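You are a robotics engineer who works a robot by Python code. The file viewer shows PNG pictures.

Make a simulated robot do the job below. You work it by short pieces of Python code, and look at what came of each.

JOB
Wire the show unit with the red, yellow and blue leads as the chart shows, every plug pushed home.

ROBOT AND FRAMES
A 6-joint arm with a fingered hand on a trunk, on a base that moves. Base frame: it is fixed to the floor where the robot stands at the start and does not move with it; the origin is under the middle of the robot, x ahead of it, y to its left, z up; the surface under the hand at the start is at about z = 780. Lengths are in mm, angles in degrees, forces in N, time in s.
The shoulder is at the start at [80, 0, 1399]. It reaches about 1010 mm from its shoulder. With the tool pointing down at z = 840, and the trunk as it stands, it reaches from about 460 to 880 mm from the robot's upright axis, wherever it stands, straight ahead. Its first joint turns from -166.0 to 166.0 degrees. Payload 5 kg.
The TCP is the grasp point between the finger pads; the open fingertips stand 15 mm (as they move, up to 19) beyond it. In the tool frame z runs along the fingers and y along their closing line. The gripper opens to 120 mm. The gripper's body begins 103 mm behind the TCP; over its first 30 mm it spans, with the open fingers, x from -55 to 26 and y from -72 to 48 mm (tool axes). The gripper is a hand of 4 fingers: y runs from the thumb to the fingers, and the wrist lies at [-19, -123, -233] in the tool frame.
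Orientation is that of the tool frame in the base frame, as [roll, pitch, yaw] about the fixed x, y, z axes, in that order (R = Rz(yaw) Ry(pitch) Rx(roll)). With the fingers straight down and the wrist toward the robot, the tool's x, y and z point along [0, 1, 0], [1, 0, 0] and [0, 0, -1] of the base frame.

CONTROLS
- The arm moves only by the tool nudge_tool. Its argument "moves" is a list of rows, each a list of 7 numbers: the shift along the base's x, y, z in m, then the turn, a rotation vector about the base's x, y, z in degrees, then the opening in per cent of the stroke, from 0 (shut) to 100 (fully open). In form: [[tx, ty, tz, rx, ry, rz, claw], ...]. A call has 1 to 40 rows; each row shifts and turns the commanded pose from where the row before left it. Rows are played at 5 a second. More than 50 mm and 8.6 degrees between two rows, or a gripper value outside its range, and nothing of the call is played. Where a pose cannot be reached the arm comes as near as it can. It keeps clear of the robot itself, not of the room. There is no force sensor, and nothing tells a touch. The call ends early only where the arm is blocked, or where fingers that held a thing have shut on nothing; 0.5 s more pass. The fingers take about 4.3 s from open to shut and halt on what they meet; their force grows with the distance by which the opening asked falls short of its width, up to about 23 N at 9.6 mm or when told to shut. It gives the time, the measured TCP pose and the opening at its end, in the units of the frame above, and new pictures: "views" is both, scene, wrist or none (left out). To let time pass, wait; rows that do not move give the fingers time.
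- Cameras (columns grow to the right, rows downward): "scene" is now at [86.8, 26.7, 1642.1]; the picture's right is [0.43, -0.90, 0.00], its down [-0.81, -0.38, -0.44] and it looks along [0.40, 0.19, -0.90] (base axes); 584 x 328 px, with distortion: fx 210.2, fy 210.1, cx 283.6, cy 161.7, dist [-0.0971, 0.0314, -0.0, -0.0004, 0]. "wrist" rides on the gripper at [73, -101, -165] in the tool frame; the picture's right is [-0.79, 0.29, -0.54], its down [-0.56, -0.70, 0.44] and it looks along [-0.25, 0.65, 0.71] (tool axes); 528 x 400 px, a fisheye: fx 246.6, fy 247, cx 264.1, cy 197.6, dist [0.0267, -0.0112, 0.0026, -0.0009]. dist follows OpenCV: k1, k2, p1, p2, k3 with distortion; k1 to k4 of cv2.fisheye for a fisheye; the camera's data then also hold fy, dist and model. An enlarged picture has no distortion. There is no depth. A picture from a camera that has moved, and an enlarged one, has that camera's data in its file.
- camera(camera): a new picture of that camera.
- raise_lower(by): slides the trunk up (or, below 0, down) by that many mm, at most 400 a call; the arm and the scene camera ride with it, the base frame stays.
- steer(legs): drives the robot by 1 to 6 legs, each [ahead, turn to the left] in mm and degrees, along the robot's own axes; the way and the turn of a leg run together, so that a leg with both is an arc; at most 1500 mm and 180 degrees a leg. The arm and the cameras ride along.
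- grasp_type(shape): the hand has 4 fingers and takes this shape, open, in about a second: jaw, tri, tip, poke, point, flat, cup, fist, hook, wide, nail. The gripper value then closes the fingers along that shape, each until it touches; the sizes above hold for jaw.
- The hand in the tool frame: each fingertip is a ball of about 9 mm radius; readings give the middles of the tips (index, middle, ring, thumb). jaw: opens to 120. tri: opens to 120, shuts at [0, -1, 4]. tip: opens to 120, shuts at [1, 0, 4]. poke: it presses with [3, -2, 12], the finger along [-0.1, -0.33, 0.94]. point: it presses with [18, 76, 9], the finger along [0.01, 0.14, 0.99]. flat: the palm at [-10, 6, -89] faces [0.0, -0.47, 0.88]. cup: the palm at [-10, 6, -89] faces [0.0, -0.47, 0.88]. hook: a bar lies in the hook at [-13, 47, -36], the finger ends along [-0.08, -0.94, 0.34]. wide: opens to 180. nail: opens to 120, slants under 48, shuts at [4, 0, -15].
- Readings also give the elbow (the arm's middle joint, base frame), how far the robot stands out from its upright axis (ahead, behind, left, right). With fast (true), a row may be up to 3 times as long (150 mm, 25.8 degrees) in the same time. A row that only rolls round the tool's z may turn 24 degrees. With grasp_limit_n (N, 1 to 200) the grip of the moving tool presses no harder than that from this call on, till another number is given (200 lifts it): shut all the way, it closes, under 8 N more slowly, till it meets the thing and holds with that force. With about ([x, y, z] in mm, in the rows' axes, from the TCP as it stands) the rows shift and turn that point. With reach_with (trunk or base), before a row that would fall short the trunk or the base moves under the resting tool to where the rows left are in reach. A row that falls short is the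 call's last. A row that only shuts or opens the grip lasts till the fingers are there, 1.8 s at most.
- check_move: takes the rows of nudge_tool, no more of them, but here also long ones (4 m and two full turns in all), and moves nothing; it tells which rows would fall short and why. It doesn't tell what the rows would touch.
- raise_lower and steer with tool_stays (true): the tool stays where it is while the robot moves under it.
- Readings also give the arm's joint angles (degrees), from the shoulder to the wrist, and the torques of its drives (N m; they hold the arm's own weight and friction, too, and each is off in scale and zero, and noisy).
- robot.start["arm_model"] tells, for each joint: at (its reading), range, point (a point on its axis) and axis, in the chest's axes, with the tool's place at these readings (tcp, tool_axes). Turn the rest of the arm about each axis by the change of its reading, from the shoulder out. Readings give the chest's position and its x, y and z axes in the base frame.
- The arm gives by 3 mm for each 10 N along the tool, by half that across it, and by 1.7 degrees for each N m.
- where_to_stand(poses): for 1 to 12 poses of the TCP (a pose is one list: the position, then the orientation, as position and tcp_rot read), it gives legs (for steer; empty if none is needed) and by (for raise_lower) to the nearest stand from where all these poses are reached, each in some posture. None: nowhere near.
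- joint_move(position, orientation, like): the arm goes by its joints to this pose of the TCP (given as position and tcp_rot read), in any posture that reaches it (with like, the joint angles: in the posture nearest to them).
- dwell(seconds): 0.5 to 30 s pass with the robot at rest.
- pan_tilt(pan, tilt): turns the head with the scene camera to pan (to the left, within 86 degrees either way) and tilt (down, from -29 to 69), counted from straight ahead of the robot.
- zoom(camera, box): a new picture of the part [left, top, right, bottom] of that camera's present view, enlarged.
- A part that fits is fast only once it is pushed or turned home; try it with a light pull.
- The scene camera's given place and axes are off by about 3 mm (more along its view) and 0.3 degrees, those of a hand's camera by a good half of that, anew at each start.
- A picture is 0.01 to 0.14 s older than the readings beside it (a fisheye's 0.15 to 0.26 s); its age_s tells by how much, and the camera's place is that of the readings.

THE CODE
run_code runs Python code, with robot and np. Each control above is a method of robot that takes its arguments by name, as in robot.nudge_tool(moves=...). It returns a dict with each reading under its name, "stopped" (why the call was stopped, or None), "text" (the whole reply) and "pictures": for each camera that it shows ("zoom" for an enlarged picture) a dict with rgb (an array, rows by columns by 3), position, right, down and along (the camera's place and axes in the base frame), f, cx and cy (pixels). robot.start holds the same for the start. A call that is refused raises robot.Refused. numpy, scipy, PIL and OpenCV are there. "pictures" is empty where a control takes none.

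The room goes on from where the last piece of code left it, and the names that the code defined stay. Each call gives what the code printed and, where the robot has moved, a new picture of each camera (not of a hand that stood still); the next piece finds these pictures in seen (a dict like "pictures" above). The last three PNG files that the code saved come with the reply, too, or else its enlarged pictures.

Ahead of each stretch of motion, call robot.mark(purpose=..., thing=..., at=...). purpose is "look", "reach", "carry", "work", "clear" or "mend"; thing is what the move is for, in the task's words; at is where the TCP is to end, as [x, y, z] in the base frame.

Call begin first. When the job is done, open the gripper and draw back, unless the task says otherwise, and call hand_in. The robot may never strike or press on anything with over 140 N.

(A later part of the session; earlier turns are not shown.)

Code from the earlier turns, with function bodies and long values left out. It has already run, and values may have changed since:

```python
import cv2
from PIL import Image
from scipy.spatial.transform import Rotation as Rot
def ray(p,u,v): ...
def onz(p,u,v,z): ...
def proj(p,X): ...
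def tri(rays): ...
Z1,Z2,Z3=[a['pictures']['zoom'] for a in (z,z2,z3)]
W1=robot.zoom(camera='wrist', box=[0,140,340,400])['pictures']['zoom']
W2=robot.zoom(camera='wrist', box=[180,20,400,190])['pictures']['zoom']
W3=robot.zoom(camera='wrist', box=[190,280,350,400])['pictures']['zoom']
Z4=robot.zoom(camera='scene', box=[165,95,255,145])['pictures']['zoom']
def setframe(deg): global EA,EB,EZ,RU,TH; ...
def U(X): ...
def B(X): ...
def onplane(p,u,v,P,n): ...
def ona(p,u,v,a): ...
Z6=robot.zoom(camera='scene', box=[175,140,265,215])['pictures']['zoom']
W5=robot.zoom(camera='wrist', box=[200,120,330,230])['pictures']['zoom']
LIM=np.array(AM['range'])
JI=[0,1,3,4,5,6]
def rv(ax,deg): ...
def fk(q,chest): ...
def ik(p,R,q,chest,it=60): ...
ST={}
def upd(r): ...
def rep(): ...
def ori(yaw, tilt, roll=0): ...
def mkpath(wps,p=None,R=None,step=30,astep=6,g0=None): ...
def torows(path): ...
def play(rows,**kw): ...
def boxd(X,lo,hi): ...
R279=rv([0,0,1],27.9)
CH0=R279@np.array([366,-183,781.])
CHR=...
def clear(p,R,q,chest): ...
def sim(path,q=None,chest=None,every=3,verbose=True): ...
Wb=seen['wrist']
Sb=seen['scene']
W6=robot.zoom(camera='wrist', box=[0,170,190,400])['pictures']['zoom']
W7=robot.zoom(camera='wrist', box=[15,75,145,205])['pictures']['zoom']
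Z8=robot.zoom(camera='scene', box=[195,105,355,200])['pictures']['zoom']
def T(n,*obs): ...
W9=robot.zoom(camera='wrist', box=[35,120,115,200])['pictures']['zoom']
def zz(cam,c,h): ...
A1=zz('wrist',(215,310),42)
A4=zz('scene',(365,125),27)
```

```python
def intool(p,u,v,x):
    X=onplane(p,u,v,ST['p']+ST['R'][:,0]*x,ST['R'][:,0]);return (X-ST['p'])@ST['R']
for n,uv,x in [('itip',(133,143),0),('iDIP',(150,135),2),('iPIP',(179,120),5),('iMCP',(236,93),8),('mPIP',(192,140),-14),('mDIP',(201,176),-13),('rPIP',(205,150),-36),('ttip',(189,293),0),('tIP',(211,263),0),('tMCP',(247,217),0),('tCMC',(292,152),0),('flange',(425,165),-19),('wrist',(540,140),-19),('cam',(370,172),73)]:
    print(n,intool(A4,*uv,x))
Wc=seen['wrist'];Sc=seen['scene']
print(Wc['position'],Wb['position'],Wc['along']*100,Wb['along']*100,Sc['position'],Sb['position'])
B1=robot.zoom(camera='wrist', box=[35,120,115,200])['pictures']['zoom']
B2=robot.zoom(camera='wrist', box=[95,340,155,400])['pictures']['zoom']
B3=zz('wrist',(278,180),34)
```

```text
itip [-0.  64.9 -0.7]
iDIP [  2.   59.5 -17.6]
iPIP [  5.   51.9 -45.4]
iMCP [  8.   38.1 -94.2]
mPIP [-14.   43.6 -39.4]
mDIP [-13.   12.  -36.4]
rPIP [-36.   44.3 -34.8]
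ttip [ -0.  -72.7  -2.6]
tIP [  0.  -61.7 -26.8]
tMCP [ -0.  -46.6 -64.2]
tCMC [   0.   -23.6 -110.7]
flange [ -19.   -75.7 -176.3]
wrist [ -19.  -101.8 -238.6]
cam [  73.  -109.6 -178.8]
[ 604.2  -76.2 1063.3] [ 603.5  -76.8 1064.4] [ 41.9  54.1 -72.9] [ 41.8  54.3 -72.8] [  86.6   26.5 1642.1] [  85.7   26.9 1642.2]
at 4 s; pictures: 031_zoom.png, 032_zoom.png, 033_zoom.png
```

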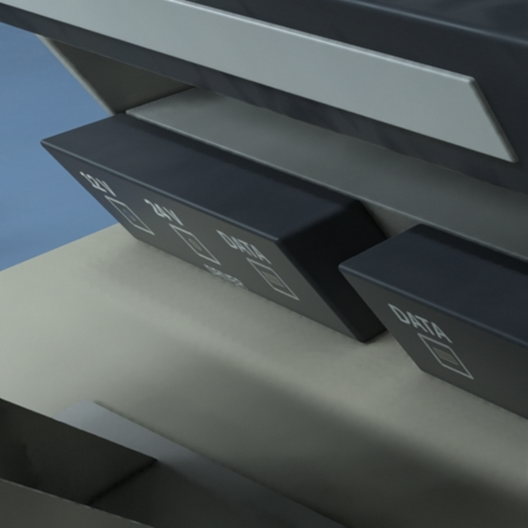

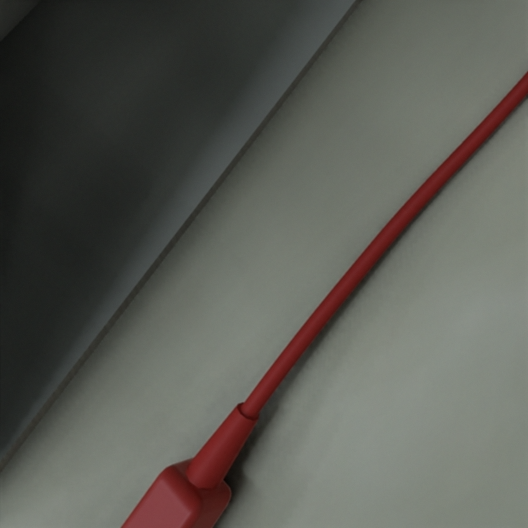

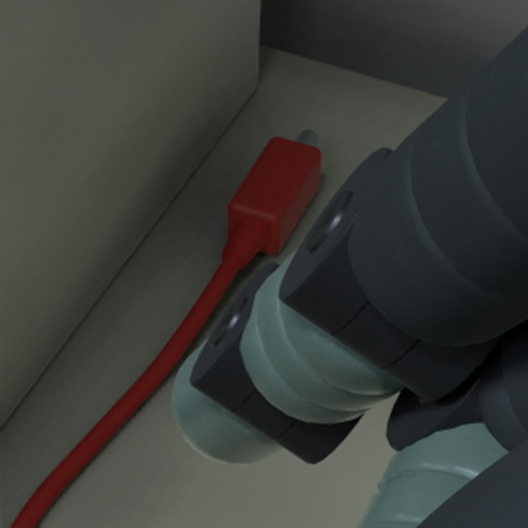

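```python
HAND=[((73,-103,-172),20),((45,-95,-178),10),((-19,-123,-233),55),((-19,-100,-203),34),((-19,-81,-177),34),((-19,-60,-152),34),
      ((-3,-32,-132),24),((-33,-32,-132),24),((2,0,-113),19),((-38,0,-113),20),((8,37,-90),14),((-14,37,-90),14),((-40,37,-90),15),((2,-24,-108),20),
      ((0,-36,-62),15),((0,-32,-25),11),((0,-25,3),9),((6,32,-65),12),((5,28,-41),11),((2,27,-15),10),((0,25,4),9),((-14,41,-37),10),((-38,41,-37),10),((-13,12,-33),9),((-35,10,-42),9)]
OBS={'table':((301,-631,740),(882,470,780)),'hdr':((642,-168,1075),(850,440,1150)),'bar':((642,-168,930),(850,440,990)),'low':((642,-168,780),(850,440,850)),'sideR':((683,-175,780),(860,-160,1160)),'sideL':((683,432,780),(860,446,1160))}
def chart_pts():
    # ribs as point sets in the chart's own frame (along width, depth, height)
    P=[]
    for w in (87,336):
        for s in np.linspace(0,1,25):
            for t in np.linspace(0,1,12):
                h=215*s;d0=h*0.568+4;d1=180+(126-180)*s
                P.append([w,d0+(d1-d0)*t,h+3])
    return np.array(P)
RIB=chart_pts()
def setchart(corner,yaw):
    global CH0,CHR,RIBW,CHF
    Rz=rv([0,0,1],yaw);CH0=np.array(corner,float);s,c=np.sin(np.radians(29.6)),np.cos(np.radians(29.6))
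    CHR=Rz@np.stack([[0,1,0],[s,0,c],[c,0,-s]],1);CHF=Rz@np.stack([[0,1,0],[1,0,0],[0,0,1]],1);RIBW=CH0+RIB@CHF.T
CHART_HOME=R279@np.array([366,-181,780.]);setchart(CHART_HOME,27.9)
def clear(p,R,q,chest):
    _,_,pts,axs=fk(q,chest)
    C=[p+R@np.array(c) for c,_ in HAND];r=[a for _,a in HAND];nm=[f'h{i}' for i in range(len(HAND))]
    for A,Bb,rr,n in[(pts[1],pts[2],58,'up'),(pts[2],pts[3],52,'el'),(pts[3],pts[4],45,'fore')]:
        for s in np.linspace(0,1,9): C.append(A+(Bb-A)*s);r.append(rr);nm.append(n)
    C=np.array(C);r=np.array(r);res={}
    def put(k,d): res[k]=(round(float(d.min())),nm[d.argmin()])
    for k,(lo,hi) in OBS.items(): put(k,boxd(U(C),lo,hi)-r)
    put('chart',boxd((C-CH0)@CHR,(0,0,0),(422,311,4))-r)
    put('foot',boxd((C-CH0)@CHF,(0,0,0),(422,192,4))-r)
    put('rib',np.linalg.norm(C[:,None]-RIBW[None],axis=2).min(1)-r)
    return res
PIN=np.array([0.5,0,4.])
def tcp(Pu,R): return B(Pu)-R@PIN
def show(p,R,q=None,chest=None,n=4):
    chest=ST['chest'] if chest is None else chest
    q1,e=ik(p,R,ST['q'] if q is None else q,chest,200);c=clear(p,R,q1,chest);k=sorted(c,key=lambda a:c[a][0])[:n]
    print(q1[JI],'err %.1f'%e,[(a,c[a]) for a in k]);return q1
for yaw,t,ro in [(178,30,0),(178,40,0),(174,40,-4),(172,38,-4),(170,38,-4),(172,42,-4)]:
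    R=ori(yaw,t,ro);print(yaw,t,ro,end=' ');show(tcp([398,-197,791],R),R)
Rg=ori(173,39,-4)
path=mkpath([(tcp([520,-265,885],ori(135,37)),ori(135,37),60),(tcp([440,-232,850],Rg),Rg,29)])
sim(path,every=2)
print(robot.check_move(moves=torows(path+mkpath([(tcp([398,-197,791],Rg),Rg,29)],*path[-1][:2],g0=29)))['text'])
```

```text
178 30 0 [   8.    25.1   62.1   23.4 -115.  -102.9] err 74.5 [('chart', (-8, 'h10')), ('table', (2, 'h20')), ('foot', (5, 'h20')), ('rib', (77, 'h21'))]
178 40 0 [   6.2   32.1   45.3   20.  -115.  -100.6] err 63.8 [('table', (2, 'h20')), ('foot', (4, 'h22')), ('chart', (7, 'h19')), ('rib', (77, 'h21'))]
174 40 -4 [   8.7   33.7   40.7   23.9 -115.  -100.4] err 56.5 [('table', (1, 'h16')), ('foot', (6, 'h20')), ('chart', (8, 'h20')), ('rib', (81, 'h21'))]
172 38 -4 [   9.8   31.4   45.8   25.9 -115.   -99. ] err 60.2 [('table', (1, 'h16')), ('foot', (6, 'h20')), ('chart', (9, 'h20')), ('rib', (83, 'h21'))]
170 38 -4 [  10.5   31.    46.6   27.1 -115.   -97.4] err 58.5 [('table', (1, 'h16')), ('foot', (7, 'h20')), ('chart', (10, 'h20')), ('rib', (84, 'h21'))]
172 42 -4 [   9.1   35.3   36.5   24.3 -115.   -99. ] err 48.5 [('table', (1, 'h16')), ('foot', (6, 'h20')), ('chart', (9, 'h20')), ('rib', (83, 'h21'))]
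0 [ 595.4 -269.7  886.6] [ 18.2  35.4  56.9  49.4 -96.4 -42.6] err 0.0 dq 5 [('low', (92, 'h20')), ('table', (94, 'h20'))]
2 [ 566.  -268.6  887.1] [  18.4   38.7   50.9   48.1 -103.9  -52.2] err 0.0 dq 5 [('table', (95, 'h20')), ('low', (99, 'h20'))]
4 [ 536.7 -267.5  887.6] [  18.    41.3   45.7   45.1 -110.8  -61.7] err 0.0 dq 5 [('table', (95, 'h20')), ('bar', (104, 'h21'))]
6 [ 510.7 -262.1  882.9] [  16.7   43.1   41.    41.  -115.   -71.4] err 5.9 dq 5 [('table', (91, 'h20')), ('chart', (105, 'h20'))]
7 [ 499.4 -257.1  877.9] [  15.8   43.7   38.6   38.8 -115.   -76.2] err 16.6 dq 5 [('table', (86, 'h16')), ('chart', (94, 'h20'))]
8 [ 488.1 -252.2  872.8] [  14.7   44.1   36.7   36.3 -115.   -81. ] err 27.0 dq 5 [('table', (81, 'h16')), ('chart', (84, 'h20'))]
9 [ 476.8 -247.3  867.8] [  13.6   44.2   35.3   33.7 -115.   -85.7] err 37.3 dq 5 [('chart', (73, 'h20')), ('table', (76, 'h16'))]
10 [ 465.5 -242.4  862.8] [  12.4   43.9   34.7   30.9 -115.   -90.3] err 48.1 dq 5 [('chart', (63, 'h20')), ('table', (70, 'h16'))]
11 [ 454.2 -237.5  857.8] [  11.2   43.3   34.9   28.1 -115.   -94.7] err 59.6 dq 4 [('chart', (53, 'h20')), ('table', (65, 'h16'))]
12 [ 442.9 -232.5  852.8] [   9.8   42.3   35.8   25.2 -115.   -99.1] err 71.9 dq 4 [('chart', (44, 'h20')), ('table', (60, 'h16'))]
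would fall short: row 7, 8, 9, 10, 11, 13, 15 (row 7: joint 5 at its end (1 is at the shoulder); short by 5.0 mm and 2.0 degrees; no clear posture reaches the last pose from here; it does with the base 300.0 mm ahead and 0.0 to the left and the trunk moved by 150.0; with reach_with the robot looks for a place from which the rows are in reach)
fingertips at the last pose, as now bent (base frame): [[423.0, 48.0, 793.0], [487.0, -5.0, 824.0], [512.0, -2.0, 820.0], [466.0, -79.0, 786.0]]
at 4 s; pictures: scene, wrist
```

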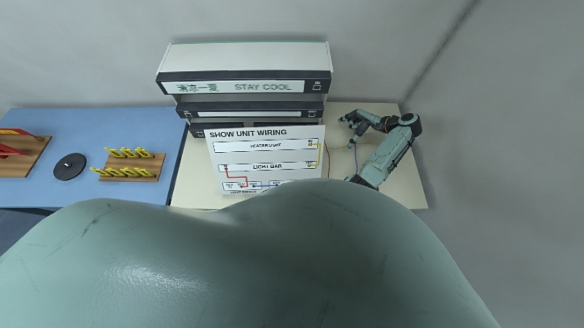

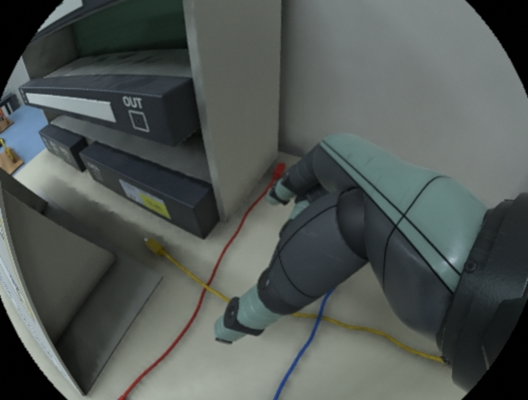

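```python
def chest_at(a,b,head,zc): return (B([a,b,zc]),rv([0,0,1],head+24.8))
def ikall(p,R,chest,seeds=None):
    sols=[]
    w=p+R@np.array([-19.5,-123,-233]);wl=(w-chest[0])@chest[1]
    j1=-np.degrees(np.arctan2(wl[1],wl[0]-80))
    for s in seeds or [(0,-80,0),(60,-80,-80),(-60,-80,80),(0,80,160),(0,80,-160),(120,80,0),(-120,80,0),(-120,80,100)]:
        q,e=ik(p,R,[j1,25,0,80,*s],chest,60)
        if e<0.5 and not any(np.abs(q-o).max()<3 for o in sols): sols.append(q)
    return sols
LIMS=LIM.copy()
LIM[5]=[-170,170]
for yaw,t in[(173,39),(165,39),(173,30),(173,45)]:
  R=ori(yaw,t,-4);p=tcp([398,-197,791],R)
  for (a,b,h) in [(0,0,-24.8),(0,-150,-60),(0,-280,-60),(0,-280,-90),(80,-280,-40),(150,-280,-30),(150,-70,-24.8)]:
    best=None
    for zc in range(1350,1561,15):
        s=ikall(p,R,chest_at(a,b,h,zc),[(30,-110,-100)])
        if s and s[0][3]>25 and (best is None or s[0][5]>best[1][5]): best=(zc,s[0])
    print(yaw,t,(a,b,h),best and (best[0],best[1][JI]))
LIM[:]=LIMS
for uv in [(402,103),(440,50),(477,2)]:
    print([ona(Sc,*uv,a) for a in (890,920,960)])
C1=robot.zoom(camera='scene', box=[380,60,584,328])['pictures']['zoom']
```

```text
173 39 (0, 0, -24.8) (1425, array([   9.1,   35.6,   32.4,   23.1, -118. , -103.2]))
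173 39 (0, -150, -60) (1485, array([ -45.4,   32.4,   26.5,   35.7, -101.6,  -92. ]))
173 39 (0, -280, -60) (1500, array([-59.8,  30.3,  27.4,  44.4, -92.8, -83.4]))
173 39 (0, -280, -90) (1455, array([-91. ,  33.3,  31. ,  45.4, -96.8, -78. ]))
173 39 (80, -280, -40) (1560, array([-37.3,  15.6,  39.9,  42.8, -92.6, -86.5]))
173 39 (150, -280, -30) (1560, array([-24.6,   1.6,  59. ,  41.6, -98. , -84.7]))
173 39 (150, -70, -24.8) (1560, array([  12.7,   16. ,   39.2,   18.3, -107.1, -111.4]))
165 39 (0, 0, -24.8) (1440, array([  12. ,   36. ,   28.8,   26.6, -113.1, -100.1]))
165 39 (0, -150, -60) (1500, array([-42.7,  30.3,  27.3,  38.9, -97.9, -89.2]))
165 39 (0, -280, -60) (1515, array([-57.6,  26.5,  31.2,  47.5, -89.3, -80. ]))
165 39 (0, -280, -90) (1485, array([-88.9,  32.5,  26.3,  48.2, -89.2, -78.4]))
165 39 (80, -280, -40) (1560, array([-34.3,  11.1,  46.5,  45.8, -91.3, -81.9]))
165 39 (150, -280, -30) (1560, array([-20.7,  -1.4,  62.5,  43.9, -95.9, -81.7]))
165 39 (150, -70, -24.8) (1560, array([  16.8,   14.8,   41.1,   21.5, -106.7, -108. ]))
173 30 (0, 0, -24.8) (1485, array([  10.6,   34.7,   27.1,   23.3, -105.9, -111.8]))
173 30 (0, -150, -60) (1530, array([-44.8,  27.9,  30.5,  35.9, -94.4, -98.1]))
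173 30 (0, -280, -60) (1545, array([-60. ,  26.1,  30.5,  44.1, -84.7, -89.4]))
173 30 (0, -280, -90) (1515, array([-91.2,  32.1,  25.8,  44.6, -84.9, -87.8]))
173 30 (80, -280, -40) (1560, array([-37.3,   6.8,  57.3,  42.6, -91.8, -86. ]))
173 30 (150, -280, -30) (1560, array([-24.5,  -4.9,  70.8,  41.4, -94.9, -86.7]))
173 30 (150, -70, -24.8) (1560, array([  15.1,    8. ,   55.7,   20.3, -109.2, -114.9]))
173 45 (0, 0, -24.8) (1395, array([   8.2,   38.7,   28.7,   22.7, -121.8,  -99.6]))
173 45 (0, -150, -60) (1440, array([ -45.8,   31.8,   33.2,   37.2, -111.1,  -84.3]))
173 45 (0, -280, -60) (1455, array([ -59.7,   29.5,   34.4,   45.8, -101.9,  -75.2]))
173 45 (0, -280, -90) (1425, array([ -90.8,   37.2,   25.9,   46.3, -100.6,  -75.2]))
173 45 (80, -280, -40) (1545, array([-37.3,  20.7,  30.6,  43. , -94.4, -85.6]))
173 45 (150, -280, -30) (1560, array([-24.8,   6.8,  48.6,  41.6, -98.8, -84.4]))
173 45 (150, -70, -24.8) (1545, array([  11.3,   20.4,   31.1,   17.3, -107.8, -108.3]))
[array([ 890. , -665.2,  776.7]), array([ 920. , -689.7,  744.3]), array([ 960. , -722.3,  701. ])]
[array([ 890. , -668.8, 1106.4]), array([ 920. , -693.4, 1086.3]), array([ 960. , -726.3, 1059.5])]
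[array([ 890. , -675.7, 1285.3]), array([ 920. , -700.6, 1271.9]), array([ 960. , -733.7, 1254.1])]
at 4 s; pictures: 036_zoom.png
```

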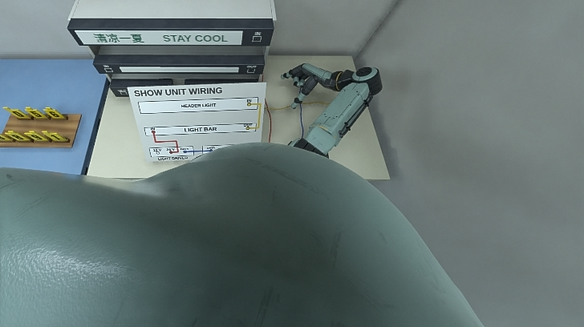

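```python
ch=(ST['chest'][0]+[0,0,52],ST['chest'][1])
Rg=ori(170,36,-4)
Rh=ori(163,33,-3)
path=mkpath([(tcp([520,-262,880],ori(135,33)),ori(135,33),60),(tcp([440,-222,845],Rh),Rh,29)])
q=sim(path,chest=ch,every=2)
p2=mkpath([(tcp([406,-200,812],Rg),Rg,29),(tcp([398,-197,791],Rg),Rg,29)],*path[-1][:2],step=8)
sim(p2,q=q,chest=ch,every=1)
show(*p2[-1][:2],q=q,chest=ch)
```

```text
0 [ 595.4 -269.2  885.8] [ 18.1  36.7  45.9  48.8 -89.5 -50.4] err 0.0 dq 14 [('low', (91, 'h20')), ('table', (94, 'h20'))]
2 [ 566.  -267.   884.7] [ 18.2  39.3  41.1  46.3 -96.2 -60.3] err 0.0 dq 5 [('table', (93, 'h20')), ('low', (97, 'h20'))]
4 [ 536.6 -264.9  883.6] [  17.7   41.1   38.    42.5 -102.4  -69.7] err 0.0 dq 5 [('table', (91, 'h20')), ('bar', (102, 'h21'))]
6 [ 506.  -255.7  876.1] [  16.6   40.8   37.1   38.6 -108.   -78.7] err 0.0 dq 5 [('table', (84, 'h20')), ('chart', (100, 'h20'))]
8 [ 474.2 -239.3  862.1] [  14.8   38.7   38.2   34.6 -112.9  -87.3] err 0.0 dq 4 [('chart', (69, 'h20')), ('table', (70, 'h16'))]
9 [ 458.3 -231.1  855.1] [  13.8   37.1   39.6   32.5 -115.   -91.5] err 2.5 dq 4 [('chart', (54, 'h20')), ('table', (63, 'h16'))]
10 [ 442.4 -222.9  848.1] [  12.6   35.3   41.5   30.2 -115.   -95.7] err 16.6 dq 4 [('chart', (39, 'h20')), ('table', (55, 'h16'))]
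0 [ 437.6 -219.7  843.3] [  12.3   35.1   40.8   29.5 -115.   -96.6] err 16.4 dq 1 [('chart', (35, 'h20')), ('table', (50, 'h16'))]
1 [ 432.8 -216.6  838.6] [  12.    34.9   40.1   28.8 -115.   -97.6] err 15.9 dq 1 [('chart', (31, 'h20')), ('table', (46, 'h16'))]
2 [ 428.  -213.4  833.9] [  11.7   34.7   39.3   28.2 -115.   -98.5] err 15.2 dq 1 [('chart', (27, 'h20')), ('table', (41, 'h16'))]
3 [ 423.1 -210.2  829.1] [  11.4   34.5   38.5   27.5 -115.   -99.5] err 14.4 dq 1 [('chart', (22, 'h20')), ('table', (36, 'h16'))]
4 [ 418.3 -207.   824.4] [  11.1   34.4   37.7   26.8 -115.  -100.4] err 13.2 dq 1 [('chart', (18, 'h20')), ('table', (31, 'h16'))]
5 [ 413.5 -203.9  819.7] [  10.8   34.2   36.8   26.1 -115.  -101.4] err 11.9 dq 1 [('chart', (14, 'h20')), ('table', (27, 'h16'))]
6 [ 408.7 -200.7  814.9] [  10.4   34.1   35.8   25.5 -115.  -102.3] err 10.3 dq 1 [('chart', (10, 'h20')), ('table', (22, 'h16'))]
7 [ 406.  -199.7  807.9] [  10.5   34.4   34.    25.1 -115.  -103.1] err 2.4 dq 2 [('chart', (10, 'h20')), ('table', (15, 'h16'))]
8 [ 403.3 -198.7  800.9] [  10.6   34.8   32.    24.7 -113.9 -103.9] err 0.0 dq 2 [('table', (8, 'h16')), ('chart', (10, 'h20'))]
9 [ 400.7 -197.7  793.9] [  10.6   35.3   29.6   24.3 -112.3 -104.8] err 0.0 dq 2 [('table', (1, 'h16')), ('foot', (7, 'h20'))]
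[  10.6   35.3   29.6   24.3 -112.3 -104.8] err 0.0 [('table', (1, 'h16')), ('foot', (7, 'h20')), ('chart', (10, 'h19')), ('rib', (84, 'h21'))]
at 4 s; pictures: none, as the robot has not moved
```

```python
R1=ori(122,34)
pa=mkpath([(tcp([500,-245,865],R1),R1,60)])
q=sim(pa,every=2)
ch=(ST['chest'][0]+[0,0,105],ST['chest'][1])
q=show(*pa[-1][:2],q=q,chest=ch)
pb=mkpath([(tcp([408,-218,848],Rg),Rg,29)],*pa[-1][:2],g0=60)
q=sim(pb,q=q,chest=ch,every=1)
```

```text
0 [ 582.9 -264.5  881.8] [ 18.6  32.5  61.5  49.3 -97.2 -41.9] err 0.0 dq 5 [('table', (90, 'h20')), ('low', (90, 'h20'))]
2 [ 528.6 -253.   872.6] [  19.8   29.8   64.8   48.2 -106.5  -50. ] err 0.0 dq 5 [('table', (80, 'h20')), ('bar', (109, 'h21'))]
3 [ 501.4 -247.2  868. ] [  20.3   28.3   66.7   47.3 -111.   -54. ] err 0.0 dq 4 [('table', (76, 'h20')), ('chart', (102, 'h20'))]
[ 20.3  33.   40.6  43.6 -95.8 -69.7] err 0.0 [('table', (76, 'h20')), ('chart', (102, 'h20')), ('foot', (104, 'h20')), ('bar', (115, 'h10'))]
0 [ 491.3 -244.1  866.1] [ 19.8  35.   36.2  42.  -97.5 -74.6] err 0.0 dq 5 [('table', (74, 'h20')), ('chart', (92, 'h20'))]
1 [ 481.2 -240.9  864.2] [ 19.1  37.1  31.5  40.  -98.8 -79.6] err 0.0 dq 5 [('table', (72, 'h20')), ('chart', (81, 'h20'))]
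2 [ 471.2 -237.7  862.3] [ 18.4  39.4  26.4  37.8 -99.6 -84.6] err 0.0 dq 5 [('table', (70, 'h16')), ('chart', (71, 'h20'))]
3 [ 461.1 -234.6  860.4] [ 17.5  42.2  20.1  35.4 -99.4 -90. ] err 0.0 dq 6 [('chart', (62, 'h20')), ('table', (68, 'h16'))]
4 [ 451.  -231.4  858.5] [ 16.5  46.4  10.5  32.6 -97.3 -96.3] err 0.8 dq 10 [('chart', (52, 'h20')), ('table', (66, 'h16'))]
5 [ 440.9 -228.2  856.6] [ 15.4  46.7   9.4  30.  -98.9 -99.8] err 3.9 dq 4 [('chart', (43, 'h20')), ('table', (64, 'h16'))]
6 [ 430.8 -225.   854.7] [  14.3   44.3   14.    27.6 -103.  -102. ] err 5.4 dq 5 [('chart', (36, 'h20')), ('table', (62, 'h16'))]
7 [ 420.8 -221.9  852.8] [  13.1   43.9   14.3   24.9 -104.7 -105.4] err 10.1 dq 3 [('chart', (30, 'h20')), ('table', (60, 'h16'))]
8 [ 410.7 -218.7  850.9] [  11.8   43.8   13.7   22.3 -105.8 -109. ] err 5.3 dq 4 [('chart', (21, 'h21')), ('table', (58, 'h16'))]
at 4 s; pictures: none, as the robot has not moved
```

```python
ch=(ST['chest'][0]+[0,0,85],ST['chest'][1])
q=show(*pa[-1][:2],chest=ch)
q=sim(pb,q=q,chest=ch,every=2)
def go(path,force=False,**kw):
    rows=torows(path)
    if len(rows)<=40:
        c=robot.check_move(moves=rows)
        if 'every row is in reach' not in c['text'] and not force:
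            print(c['text']);raise RuntimeError('not reachable')
    return play(rows,**kw)
def settle(t=0.6):
    upd(robot.dwell(seconds=t));rep()
robot.mark(purpose='reach',thing='red lead',at=list(tcp([398,-197,791],Rg)))
go(pa)
upd(robot.raise_lower(by=85,tool_stays=True));rep()
pb=mkpath([(tcp([408,-218,848],Rg),Rg,29)])
sim(pb,every=4)
go(pb);settle()
```

```text
[ 20.3  31.1  47.4  44.1 -99.4 -66.3] err 0.0 [('table', (76, 'h20')), ('chart', (102, 'h20')), ('foot', (104, 'h20')), ('bar', (115, 'h10'))]
0 [ 491.3 -244.1  866.1] [  19.8   32.7   44.    42.6 -101.6  -70.9] err 0.0 dq 5 [('table', (74, 'h20')), ('chart', (92, 'h20'))]
2 [ 471.2 -237.7  862.3] [  18.4   35.6   37.3   38.8 -105.2  -80.1] err 0.0 dq 5 [('table', (70, 'h16')), ('chart', (71, 'h20'))]
4 [ 451.  -231.4  858.5] [  16.5   37.9   31.7   34.2 -108.2  -89. ] err 0.0 dq 4 [('chart', (52, 'h20')), ('table', (66, 'h16'))]
6 [ 430.8 -225.   854.7] [  14.3   38.9   28.6   29.1 -111.1  -97.3] err 0.0 dq 4 [('chart', (36, 'h20')), ('table', (62, 'h16'))]
8 [ 410.7 -218.7  850.9] [  11.8   37.8   29.4   23.9 -114.8 -104.8] err 0.0 dq 4 [('chart', (21, 'h21')), ('table', (58, 'h16'))]
t 5.8 stop None | U [ 500.  -246.1  866.1] open 75.8 q [  20.3   28.     0.    67.    47.3 -110.8  -54.2] 
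 tips [[1.1, 46.7, 4.3], [-12.3, -5.5, -54.9], [-32.6, -9.0, -64.8], [0.1, -46.1, 3.9]] 
 torq [-0.92, 21.75, 0.07, 9.11, 1.55, -0.36, 0.08] chest [   0.4    0.1 1399.1] [-1.2, -2.4, 0.2]
t 7.7 stop None | U [ 499.9 -246.   866.3] open 71.2 q [ 20.3  31.1   0.   47.   44.  -99.2 -66.5] 
 tips [[0.1, 44.5, 4.5], [-12.3, -4.5, -56.1], [-33.0, -8.1, -65.6], [0.5, -46.0, 4.2]] 
 torq [-0.49, 21.79, 0.23, 8.62, 1.56, -0.75, 0.07] chest [   0.9   -0.1 1484.9] [-1.2, -2.4, 0.2]
0 [ 490.  -242.9  864.6] [  19.8   32.6   43.8   42.5 -101.4  -71. ] err 0.0 dq 5 [('table', (72, 'h20')), ('chart', (90, 'h20'))]
4 [ 450.3 -230.8  857.8] [  16.5   37.9   31.5   34.1 -108.   -89.2] err 0.0 dq 4 [('chart', (52, 'h20')), ('table', (65, 'h16'))]
8 [ 410.7 -218.7  850.9] [  11.8   37.9   29.1   23.8 -114.6 -105. ] err 0.0 dq 4 [('chart', (21, 'h21')), ('table', (58, 'h16'))]
t 10.0 stop None | U [ 412.2 -218.8  849.7] open 34.6 q [  11.9   38.3    0.    28.3   24.  -114.3 -105.3] 
 tips [[1.2, 24.1, 3.9], [-11.2, -4.8, -56.8], [-33.3, -8.5, -65.7], [0.9, -25.4, 3.3]] 
 torq [-0.39, 22.73, 0.01, 6.49, 0.72, -1.42, 0.09] chest [   0.9    0.1 1484.8] [-1.2, -2.4, 0.2]
t 10.6 stop None | U [ 412.  -218.9  849.9] open 35.8 q [  11.9   38.4    0.    28.1   24.  -114.2 -105.2] 
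 tips [[-0.2, 26.1, 4.5], [-11.3, -5.1, -55.2], [-33.5, -8.2, -65.1], [-0.5, -26.8, 2.5]] 
 torq [-0.51, 22.73, -0.12, 6.62, 0.79, -1.49, 0.07] chest [   0.9    0.  1484.8] [-1.2, -2.4, 0.2]
at 11 s; pictures: scene, wrist
```

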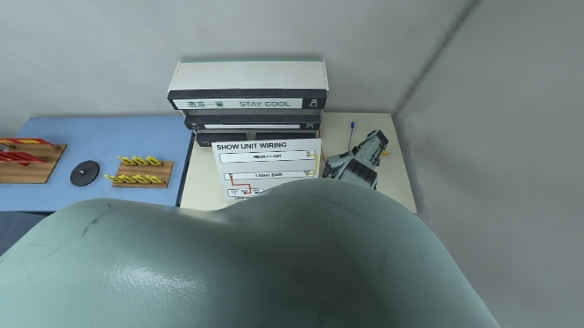

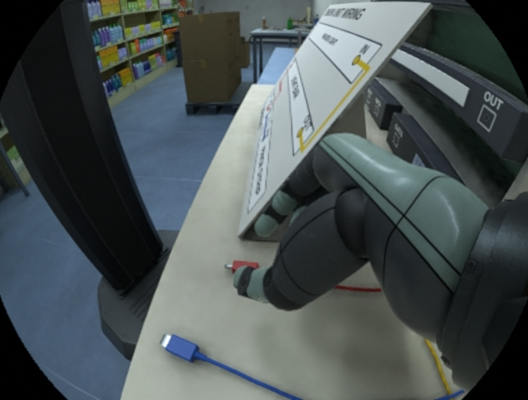

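```python
Wd=seen['wrist'];Sd=seen['scene']
POSE={}
def tag(p): p['tcp']=(ST['p'].copy(),ST['R'].copy());p['tips']=np.array(ST['r']['fingertips']);return p
D1=tag(zz('wrist',(255,255),45));D2=tag(zz('wrist',(185,348),34));D3=tag(zz('wrist',(440,110),80))
```

```text
at 11 s; pictures: 044_zoom.png, 045_zoom.png, 046_zoom.png
```

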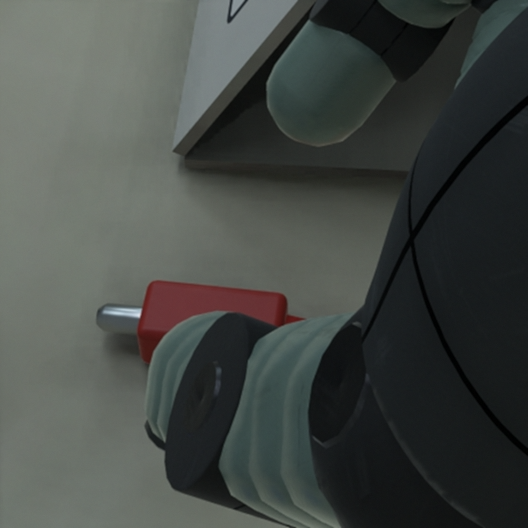

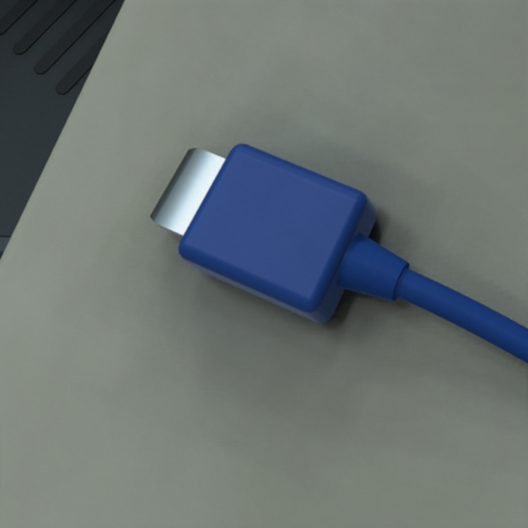

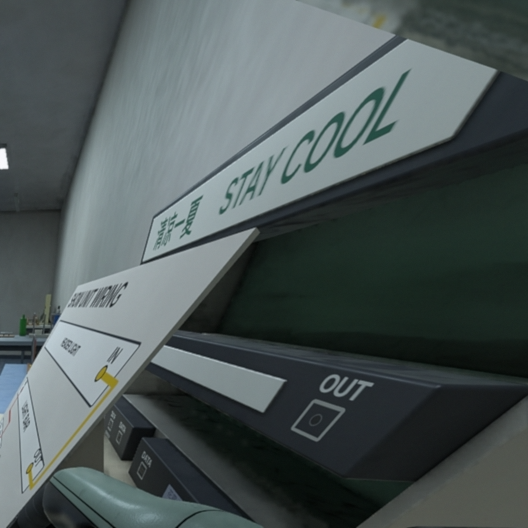

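```python
from scipy.optimize import least_squares
def kind(p): return 'w' if p['rgb'].shape[1]==528 else 's'
CAL={'w':np.zeros(6),'s':np.zeros(6)}
def cal(p,c=None,extra=None):
    c=CAL[kind(p)] if c is None else c
    if extra is not None: c=c+extra
    M=np.stack([p['right'],p['down'],p['along']],1);M2=M@Rot.from_rotvec(np.radians(c[3:])).as_matrix()
    q=dict(p);q['position']=p['position']+M@c[:3];q['right'],q['down'],q['along']=M2.T
    return q
OB={'hdrIN':[(Z3,484,166),(W2,306,226)],'hdrBR':[(Z3,512,181),(W2,322,311)],'hdrTR':[(Z3,523,142),(W2,438,199)],
'barOUT':[(Z8,418,36),(W5,172,190),(D3,316,421)],
'redtip':[(W3,177,319),(D1,98,318)],
'chartBR':[(W3,106,320),(D1,173,151)],
'chartIN':[(Z8,412,136),(W1,424,152),(D3,101,374)],
'chartTR':[(Z8,464,71),(D3,255,228)],
'chDp':[(Z1,332,261),(W1,241,280)],'chDd':[(Z1,258,264),(W1,79,320)],
'12V':[(Z4,240,260),(B1,128,216)],'drvTL':[(Z4,162,228),(B1,41,143)],
'blueneck':[(W3,320,283),(D2,403,281)],
'bluetip':[(W3,317.5,380),(D2,170,184)],
}
FIX=[]  # (picture,u,v,known point,sigma mm)
def ba():
    names=list(OB);poses={}
    for n in names:
        for p,u,v in OB[n]: poses.setdefault(tuple(np.round(p['position'],1)),len(poses))
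    X0=[tri([ray(cal(p),u,v) for p,u,v in OB[n]])[0] for n in names]
    sw=np.array([1.7,1.7,2.5,.17,.17,.17]);ss=np.array([3,3,5,.3,.3,.3]);sp=np.array([.4,.4,.4,.08,.08,.08])
    def f(x):
        cw,cs=x[:6],x[6:12];E=x[12:12+6*len(poses)].reshape(-1,6);X=x[12+6*len(poses):].reshape(-1,3)
        r=[cw/sw,cs/ss,(E/sp).ravel()]
        for n,Xi in zip(names,X):
            for p,u,v in OB[n]:
                q=cal(p,cw if kind(p)=='w' else cs,E[poses[tuple(np.round(p['position'],1))]])
                r.append((proj(q,Xi)[0]-[u,v])/1.2)
        for p,u,v,Xk,s in FIX:
            q=cal(p,cw if kind(p)=='w' else cs)
            r.append((proj(q,Xk)[0]-[u,v])*np.linalg.norm(Xk-p['position'])/p['f']/s)
        return np.concatenate(r)
    s=least_squares(f,np.r_[CAL['w'],CAL['s'],np.zeros(6*len(poses)),np.ravel(X0)],loss='soft_l1',f_scale=2)
    CAL['w'],CAL['s']=s.x[:6],s.x[6:12]
    print('w',np.round(CAL['w'],2).tolist(),'s',np.round(CAL['s'],2).tolist(),'rms',np.sqrt(np.mean(s.fun**2)),'max',np.abs(s.fun).max())
    return {n:U(X) for n,X in zip(names,s.x[12+6*len(poses):].reshape(-1,3))}
PTS=ba()
for n in PTS: print(n,PTS[n])
def overlay(p,name,balls=True,lines=(),pts=()):
    im=np.ascontiguousarray(p['rgb'].copy());q=cal(p)
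    im=np.clip(255*(im/255.)**0.7,0,255).astype(np.uint8)
    I=lambda a:tuple(int(round(t*16)) for t in a)
    if balls:
        P,R=p['tcp']
        for i in (0,3):
            X=P+R@p['tips'][i];cv2.circle(im,I(proj(q,X)[0]),int(16*9*p['f']/np.linalg.norm(X-q['position'])),(255,255,0),1,cv2.LINE_AA,4)
    for a,b in lines:
        uv=proj(q,[a,b]);cv2.line(im,I(uv[0]),I(uv[1]),(0,255,0),1,cv2.LINE_AA,4)
    for X in pts: cv2.circle(im,I(proj(q,X)[0]),40,(255,0,255),1,cv2.LINE_AA,4)
    Image.fromarray(im).save(name)
overlay(D1,'o1.png')
for uv in [(150,282),(286,295)]: print(U(onz(cal(D1),*uv,795)))
for uv in [(238,143),(367,194),(311,311),(179,252)]: print(U(onz(cal(D2),*uv,793)))
for uv in [(377,214),(326,324)]: print(U(onz(cal(D2),*uv,781)))
```

```text
w [0.44, 0.48, -1.42, 0.02, 0.1, -0.03] s [-1.12, 1.23, -0.7, -0.15, -0.11, -0.1] rms 0.23635505648547672 max 0.8798549673872932
hdrIN [ 642.8 -120.5 1106.7]
hdrBR [ 645.3 -164.5 1076.7]
hdrTR [ 646.1 -165.5 1145. ]
barOUT [ 644.  -121.1  957. ]
redtip [ 369.1 -201.9  782.5]
chartBR [ 375.8 -159.2  782.8]
chartIN [ 487.3 -104.   980.5]
chartTR [ 526.6 -151.5 1045. ]
chDp [386.5  22.6 815.6]
chDd [381.5 117.7 814.8]
12V [639.2 394.4 809.8]
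drvTL [641.6 439.1 847.2]
blueneck [ 372.2 -305.6  783.4]
bluetip [ 325.  -296.6  782.9]
[ 380.3 -200.5  795. ]
[ 406.7 -200.3  795. ]
[ 338.5 -291.1  793. ]
[ 364.3 -295.9  793. ]
[ 360.8 -312.7  793. ]
[ 335.5 -307.7  793. ]
[ 363.7 -296.3  781. ]
[ 360.3 -312.6  781. ]
at 11 s; pictures: o1.png
```

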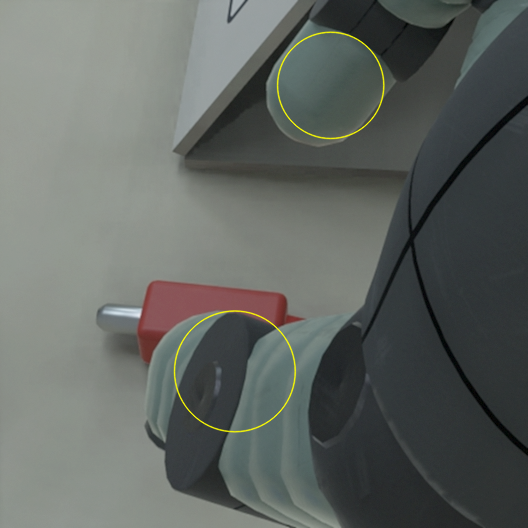

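```python
from scipy.spatial import ConvexHull
def score(rgb,col):
    a=cv2.GaussianBlur(rgb.astype(np.float32),(0,0),0.8);r,g,b=a[...,0],a[...,1],a[...,2];s=r+g+b+15
    return {'r':(r-g)/s/0.16,'b':(b-r)/s/0.19,'y':((r+g)/2-b)/s/0.16}[col]
def contour(p,col,near,rad,excl=(),th=1.0):
    m=(score(p['rgb'],col)>th).astype(np.uint8)
    cs,_=cv2.findContours(cv2.resize(m,None,fx=2,fy=2,interpolation=cv2.INTER_NEAREST),cv2.RETR_EXTERNAL,cv2.CHAIN_APPROX_NONE)
    P=np.concatenate([c[:,0] for c in cs if len(c)>60]).astype(float)/2-0.25
    P=P[np.linalg.norm(P-near,axis=1)<rad]
    H,W_=m.shape;P=P[(P[:,0]>2)&(P[:,1]>2)&(P[:,0]<W_-3)&(P[:,1]<H-3)]
    for e in excl:
        P=P[[cv2.pointPolygonTest(np.array(e,np.float32),(float(a),float(b)),False)<0 for a,b in P]]
    return P[::max(1,len(P)//120)]
_g=np.arange(60)+.5;_ph=np.arccos(1-2*_g/60);_th=np.pi*(1+5**.5)*_g
SPH=np.r_[np.stack([np.cos(_th)*np.sin(_ph),np.sin(_th)*np.sin(_ph),np.cos(_ph)],1),np.eye(3),-np.eye(3)]
_c=np.linspace(0,2*np.pi,24,endpoint=False)
def ring(x,r): return np.stack([np.full(24,x),r*np.cos(_c),r*np.sin(_c)],1)
def parts(D):
    # plug frame: origin at the middle of the body's front face, x toward the tip
    L,W_,H,rr=D['L'],D['W'],D['H'],1.5
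    body=np.concatenate([np.array([x,y,zq])+rr*SPH for x in(-rr,-L+rr) for y in(-W_/2+rr,W_/2-rr) for zq in(-H/2+rr,H/2-rr)])
    rel=np.r_[ring(-L+1,D['r0']),ring(-L-D['rl'],D['r1'])]
    cab=np.r_[ring(-L-D['rl']+1,2.0),ring(-L-D['rl']-12,2.0)]
    if 'pr' in D: pin=np.r_[ring(0,D['pr']),np.array([D['pl']-D['pr'],0,0])+D['pr']*SPH]
    else: pin=np.array([[x,y*D['pw']/2,zq*D['ph']/2] for x in(0,D['pl']) for y in(-1,1) for zq in(-1,1)])
    return body,rel,cab,pin
def sdf(uv,P):
    h=ConvexHull(uv);return (P@h.equations[:,:2].T+h.equations[:,2]).max(1)
def resid(views,O,R,D):
    pr=parts(D);out=[]
    for v in views:
        q=cal(v[0]);P=v[1]
        if P is not None and len(P): out.append(np.min([sdf(proj(q,O+x@R.T),P) for x in pr[:3]],0))
        if len(v)>2: out.append(3*sdf(proj(q,O+pr[3]@R.T),np.array(v[2],float)))
    return np.concatenate(out)
def drawplug(v,O,R,D,pts=(),lines=()):
    p=v[0];im=np.clip(255*(p['rgb']/255.)**0.7,0,255).astype(np.uint8).copy();q=cal(p)
    for x in parts(D):
        uv=proj(q,O+x@R.T);h=uv[ConvexHull(uv).vertices];cv2.polylines(im,[np.round(h*16).astype(np.int32)],True,(0,255,0),1,cv2.LINE_AA,4)
    for P in v[1:]:
        if P is not None:
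            for a in P: cv2.circle(im,(int(round(a[0])),int(round(a[1]))),1,(255,255,255),-1)
    for X in pts: cv2.circle(im,tuple(int(round(t*16)) for t in proj(q,X)[0]),48,(255,0,255),1,cv2.LINE_AA,4)
    for a,b in lines:
        uv=np.round(proj(q,[a,b])*16).astype(int);cv2.line(im,tuple(map(int,uv[0])),tuple(map(int,uv[1])),(255,128,0),1,cv2.LINE_AA,4)
    return im
def save(name,ims):
    H=max(i.shape[0] for i in ims);Image.fromarray(np.concatenate([np.pad(i,((0,H-i.shape[0]),(0,0),(0,0))) for i in ims],1)).save(name)
def fitlying(views,x0,D,free=(),zfix=None):
    def un(x):
        d=dict(D);d.update(zip(free,x[4:]));return B([x[0],x[1],x[2] if zfix is None else zfix]),RU@rv([0,0,1],x[3]),d
    x=np.r_[x0,[D[k] for k in free]]
    for fs in (10,1.0):
        s=least_squares(lambda x:resid(views,*un(x)),x,loss='cauchy' if fs<2 else 'soft_l1',f_scale=fs,diff_step=None);x=s.x
    O,R,d=un(x);print('front',U(O),'yaw %.1f'%x[3],{k:round(float(d[k]),1) for k in free},'med res %.2f'%np.median(np.abs(s.fun)))
    return O,R,d
DR=dict(L=27,W=14,H=14,r0=4,r1=2.7,rl=11,pl=10,pr=2.75)
DB=dict(L=27,W=18,H=13,r0=4,r1=2.7,rl=11,pl=10,pw=12,ph=4.5)
vr=[(W3,contour(W3,'r',(177,262),48),[(172,306),(183,306),(177,319.5)]),(D1,contour(D1,'r',(215,315),110,[[(150,362),(160,335),(180,316),(215,306),(250,309),(280,322),(330,310),(330,420),(140,420)]]),[(125,305),(110,303),(96.5,318),(110,332),(125,333)]),(B2,contour(B2,'r',(190,480),95))]
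O,R,DR=fitlying(vr,[380,-202,784,179],DR,('L','W','H','rl','pl','pr','r0','r1'));OR,RR=O,R
save('o1.png',[drawplug(v,O,R,DR) for v in vr])
vb=[(W3,contour(W3,'b',(319,325),48),[(307,372),(328,372),(318,380.5)]),(D2,contour(D2,'b',(290,240),135),[(210,151),(171,181),(165,227)])]
O,R,DB=fitlying(vb,[336,-299,783,170],DB,('L','W','H','rl','pl','pw','r0','r1'))
save('o2.png',[drawplug(v,O,R,DB) for v in vb])
```

```text
front [ 378.3 -202.1  784.4] yaw 183.5 {'L': 27.3, 'W': 13.1, 'H': -1.7, 'rl': 9.6, 'pl': 9.3, 'pr': 2.9, 'r0': 4.3, 'r1': 2.8} med res 1.04
front [ 334.  -298.   782.8] yaw 168.6 {'L': 28.0, 'W': 17.5, 'H': 11.0, 'rl': 11.2, 'pl': 8.4, 'pw': 12.3, 'r0': 4.4, 'r1': 2.5} med res 0.45
at 11 s; pictures: o1.png, o2.png
```

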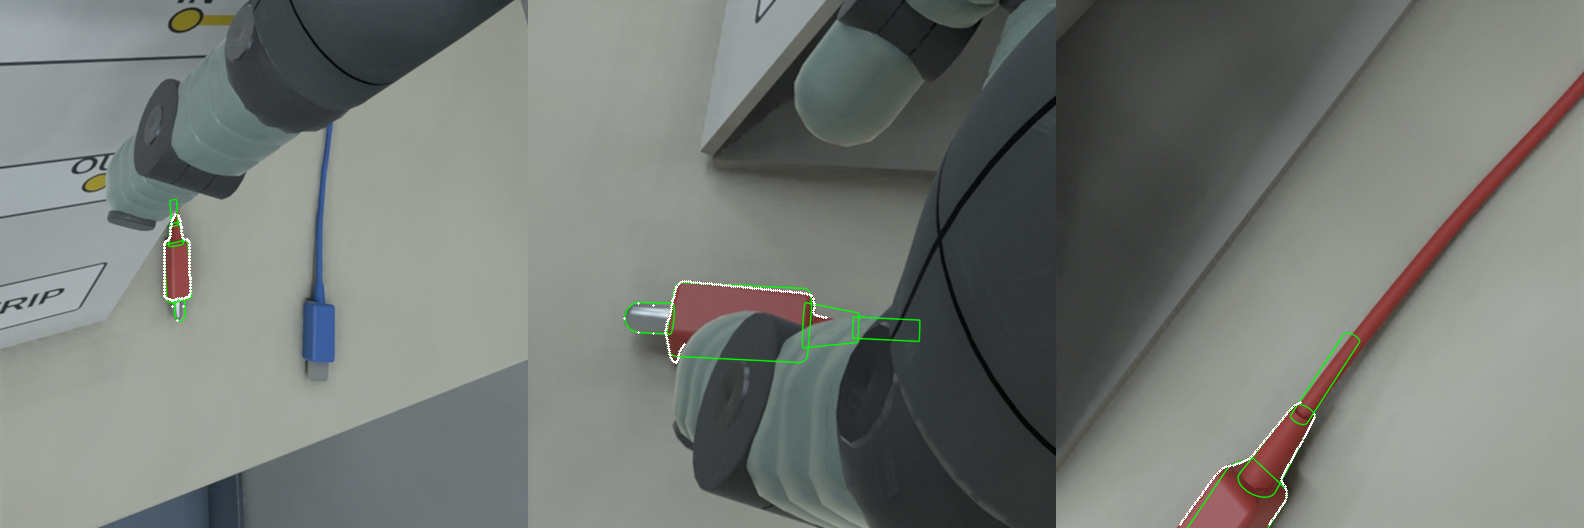

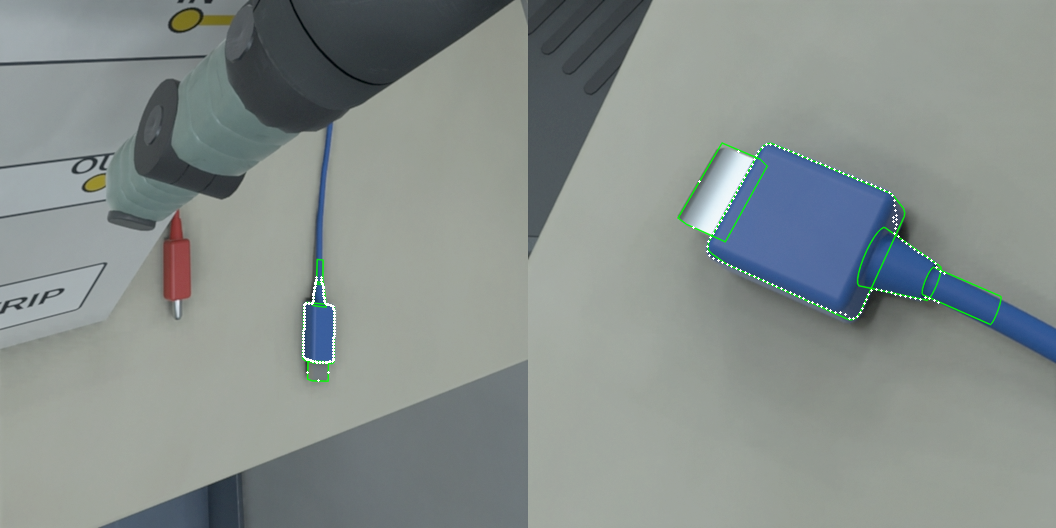

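```python
for w in (11,12,13):
    DR=dict(L=27,W=w,H=w,r0=4.3,r1=2.6,rl=11,pl=10,pr=2.75)
    O,R,d=fitlying(vr[:2],[380,-202,783,179],DR,('L','pl','pr'))
    O,R,d=fitlying(vr,[380,-202,783,179],DR,('L','pl','pr'))
DR=dict(L=27,W=12,H=12,r0=4.3,r1=2.6,rl=11,pl=10,pr=2.75)
O,R,d=fitlying(vr[:2],[380,-202,783,179],DR,('L','pl','pr'))
save('o1.png',[drawplug(v,O,R,d) for v in vr])
# table height from its front edge
for zt in (772,777,782):
    print(zt,[U(onz(cal(p),*uv,zt))[:2] for p,uv in[(W3,(527,359)),(W3,(100,527)),(D2,(126,0)),(D2,(0,258)),(Z6,(200,297)),(Z2,(447,308))]])
```

```text
front [ 378.4 -201.3  783.8] yaw 180.2 {'L': 27.7, 'pl': 9.9, 'pr': 3.5} med res 0.67
front [ 378.6 -202.2  784.4] yaw 183.6 {'L': 27.6, 'pl': 9.6, 'pr': 2.8} med res 1.24
front [ 378.4 -201.7  783.1] yaw 180.3 {'L': 27.7, 'pl': 9.7, 'pr': 2.8} med res 0.37
front [ 378.6 -202.4  783.9] yaw 184.5 {'L': 27.2, 'pl': 9.6, 'pr': 2.4} med res 1.59
front [ 378.5 -202.1  782.5] yaw 180.4 {'L': 27.6, 'pl': 9.8, 'pr': 3.2} med res 0.70
front [ 379.  -201.6  785.1] yaw 182.2 {'L': 26.4, 'pl': 10.1, 'pr': 3.8} med res 1.28
front [ 378.4 -201.7  783.1] yaw 180.3 {'L': 27.7, 'pl': 9.7, 'pr': 2.8} med res 0.37
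772 [array([ 296.1, -509.1]), array([ 295., -164.]), array([ 294.5, -263.8]), array([ 294.3, -309.4]), array([292.5, 353.2]), array([ 298.7, -633.2])]
777 [array([ 297.9, -502.7]), array([ 296.8, -161.9]), array([ 297.2, -265.3]), array([ 297., -310.]), array([291.3, 351.1]), array([ 297.5, -629.6])]
782 [array([ 299.8, -496.3]), array([ 298.7, -159.8]), array([ 300. , -266.9]), array([ 299.8, -310.6]), array([290.1, 349. ]), array([ 296.3, -626. ])]
at 11 s; pictures: o1.png
```

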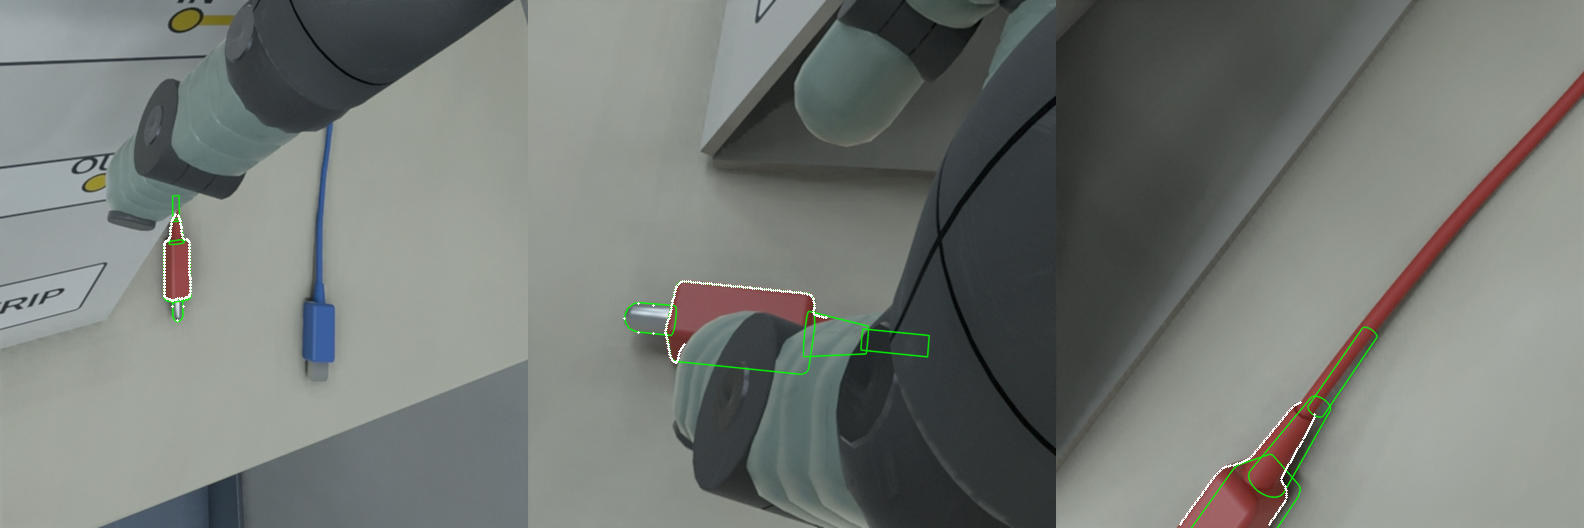

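```python
DR=dict(L=28,W=12,H=12,r0=4.3,r1=2.6,rl=11,pl=9.6,pr=2.75)
DB=dict(L=28,W=17.7,H=11,r0=4.3,r1=2.6,rl=11,pl=8.6,pw=12.2,ph=4.5)
ZT=777.
OBS={'table':((297,-631,740),(882,470,ZT)),'hdr':((643,-166,1076),(850,440,1150)),'bar':((643,-166,930),(850,440,988)),'low':((642,-166,ZT),(850,440,848)),'sideR':((683,-175,ZT),(860,-160,1160)),'sideL':((683,432,ZT),(860,446,1160))}
CHART_HOME=B([373,-159.3,ZT]);setchart(CHART_HOME,27.8)
for yaw,t,ro in [(172,36,-1),(172,34,-1),(172,32,-1)]:
    R=ori(yaw,t,ro)
    for zc in (1450,1460,1470,1480):
        print(yaw,t,ro,zc,end=' ');show(tcp([394.5,-201.7,786],R),R,chest=(np.r_[ST['chest'][0][:2],zc],ST['chest'][1]),n=3)
```

```text
172 36 -1 1450 [   9.7   33.7   33.2   21.6 -112.9 -104.4] err 0.0 [('table', (0, 'h16')), ('chart', (10, 'h10')), ('foot', (11, 'h20'))]
172 36 -1 1460 [   9.7   36.    26.7   21.  -109.  -106. ] err 0.0 [('table', (0, 'h16')), ('chart', (10, 'h10')), ('foot', (11, 'h20'))]
172 36 -1 1470 [   9.7   42.2   11.9   20.2 -100.9 -109.2] err 0.3 [('table', (0, 'h16')), ('chart', (10, 'h10')), ('foot', (11, 'h20'))]
172 36 -1 1480 [   9.7   48.1    2.    19.5  -93.  -112.1] err 7.8 [('table', (0, 'h16')), ('chart', (10, 'h10')), ('foot', (11, 'h20'))]
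172 34 -1 1450 [  10.    31.1   38.9   22.3 -114.3 -104.5] err 0.0 [('table', (0, 'h16')), ('chart', (8, 'h10')), ('foot', (11, 'h20'))]
172 34 -1 1460 [  10.    32.7   34.1   21.8 -111.4 -105.8] err 0.0 [('table', (0, 'h16')), ('chart', (8, 'h10')), ('foot', (11, 'h20'))]
172 34 -1 1470 [  10.    34.9   27.9   21.3 -107.7 -107.3] err 0.0 [('table', (0, 'h16')), ('chart', (8, 'h10')), ('foot', (11, 'h20'))]
172 34 -1 1480 [  10.    39.7   16.3   20.6 -101.2 -109.9] err 0.0 [('table', (0, 'h16')), ('chart', (8, 'h10')), ('foot', (11, 'h20'))]
172 32 -1 1450 [  10.3   29.    43.6   23.  -115.  -104.7] err 1.7 [('table', (0, 'h16')), ('chart', (5, 'h10')), ('foot', (11, 'h20'))]
172 32 -1 1460 [  10.3   30.2   39.6   22.5 -112.7 -105.9] err 0.0 [('table', (0, 'h16')), ('chart', (5, 'h10')), ('foot', (11, 'h20'))]
172 32 -1 1470 [  10.3   31.7   34.9   22.  -109.8 -107.2] err 0.0 [('table', (0, 'h16')), ('chart', (5, 'h10')), ('foot', (11, 'h20'))]
172 32 -1 1480 [  10.3   33.9   28.9   21.6 -106.3 -108.7] err 0.0 [('table', (0, 'h16')), ('chart', (5, 'h10')), ('foot', (11, 'h20'))]
at 11 s; pictures: none, as the robot has not moved
```

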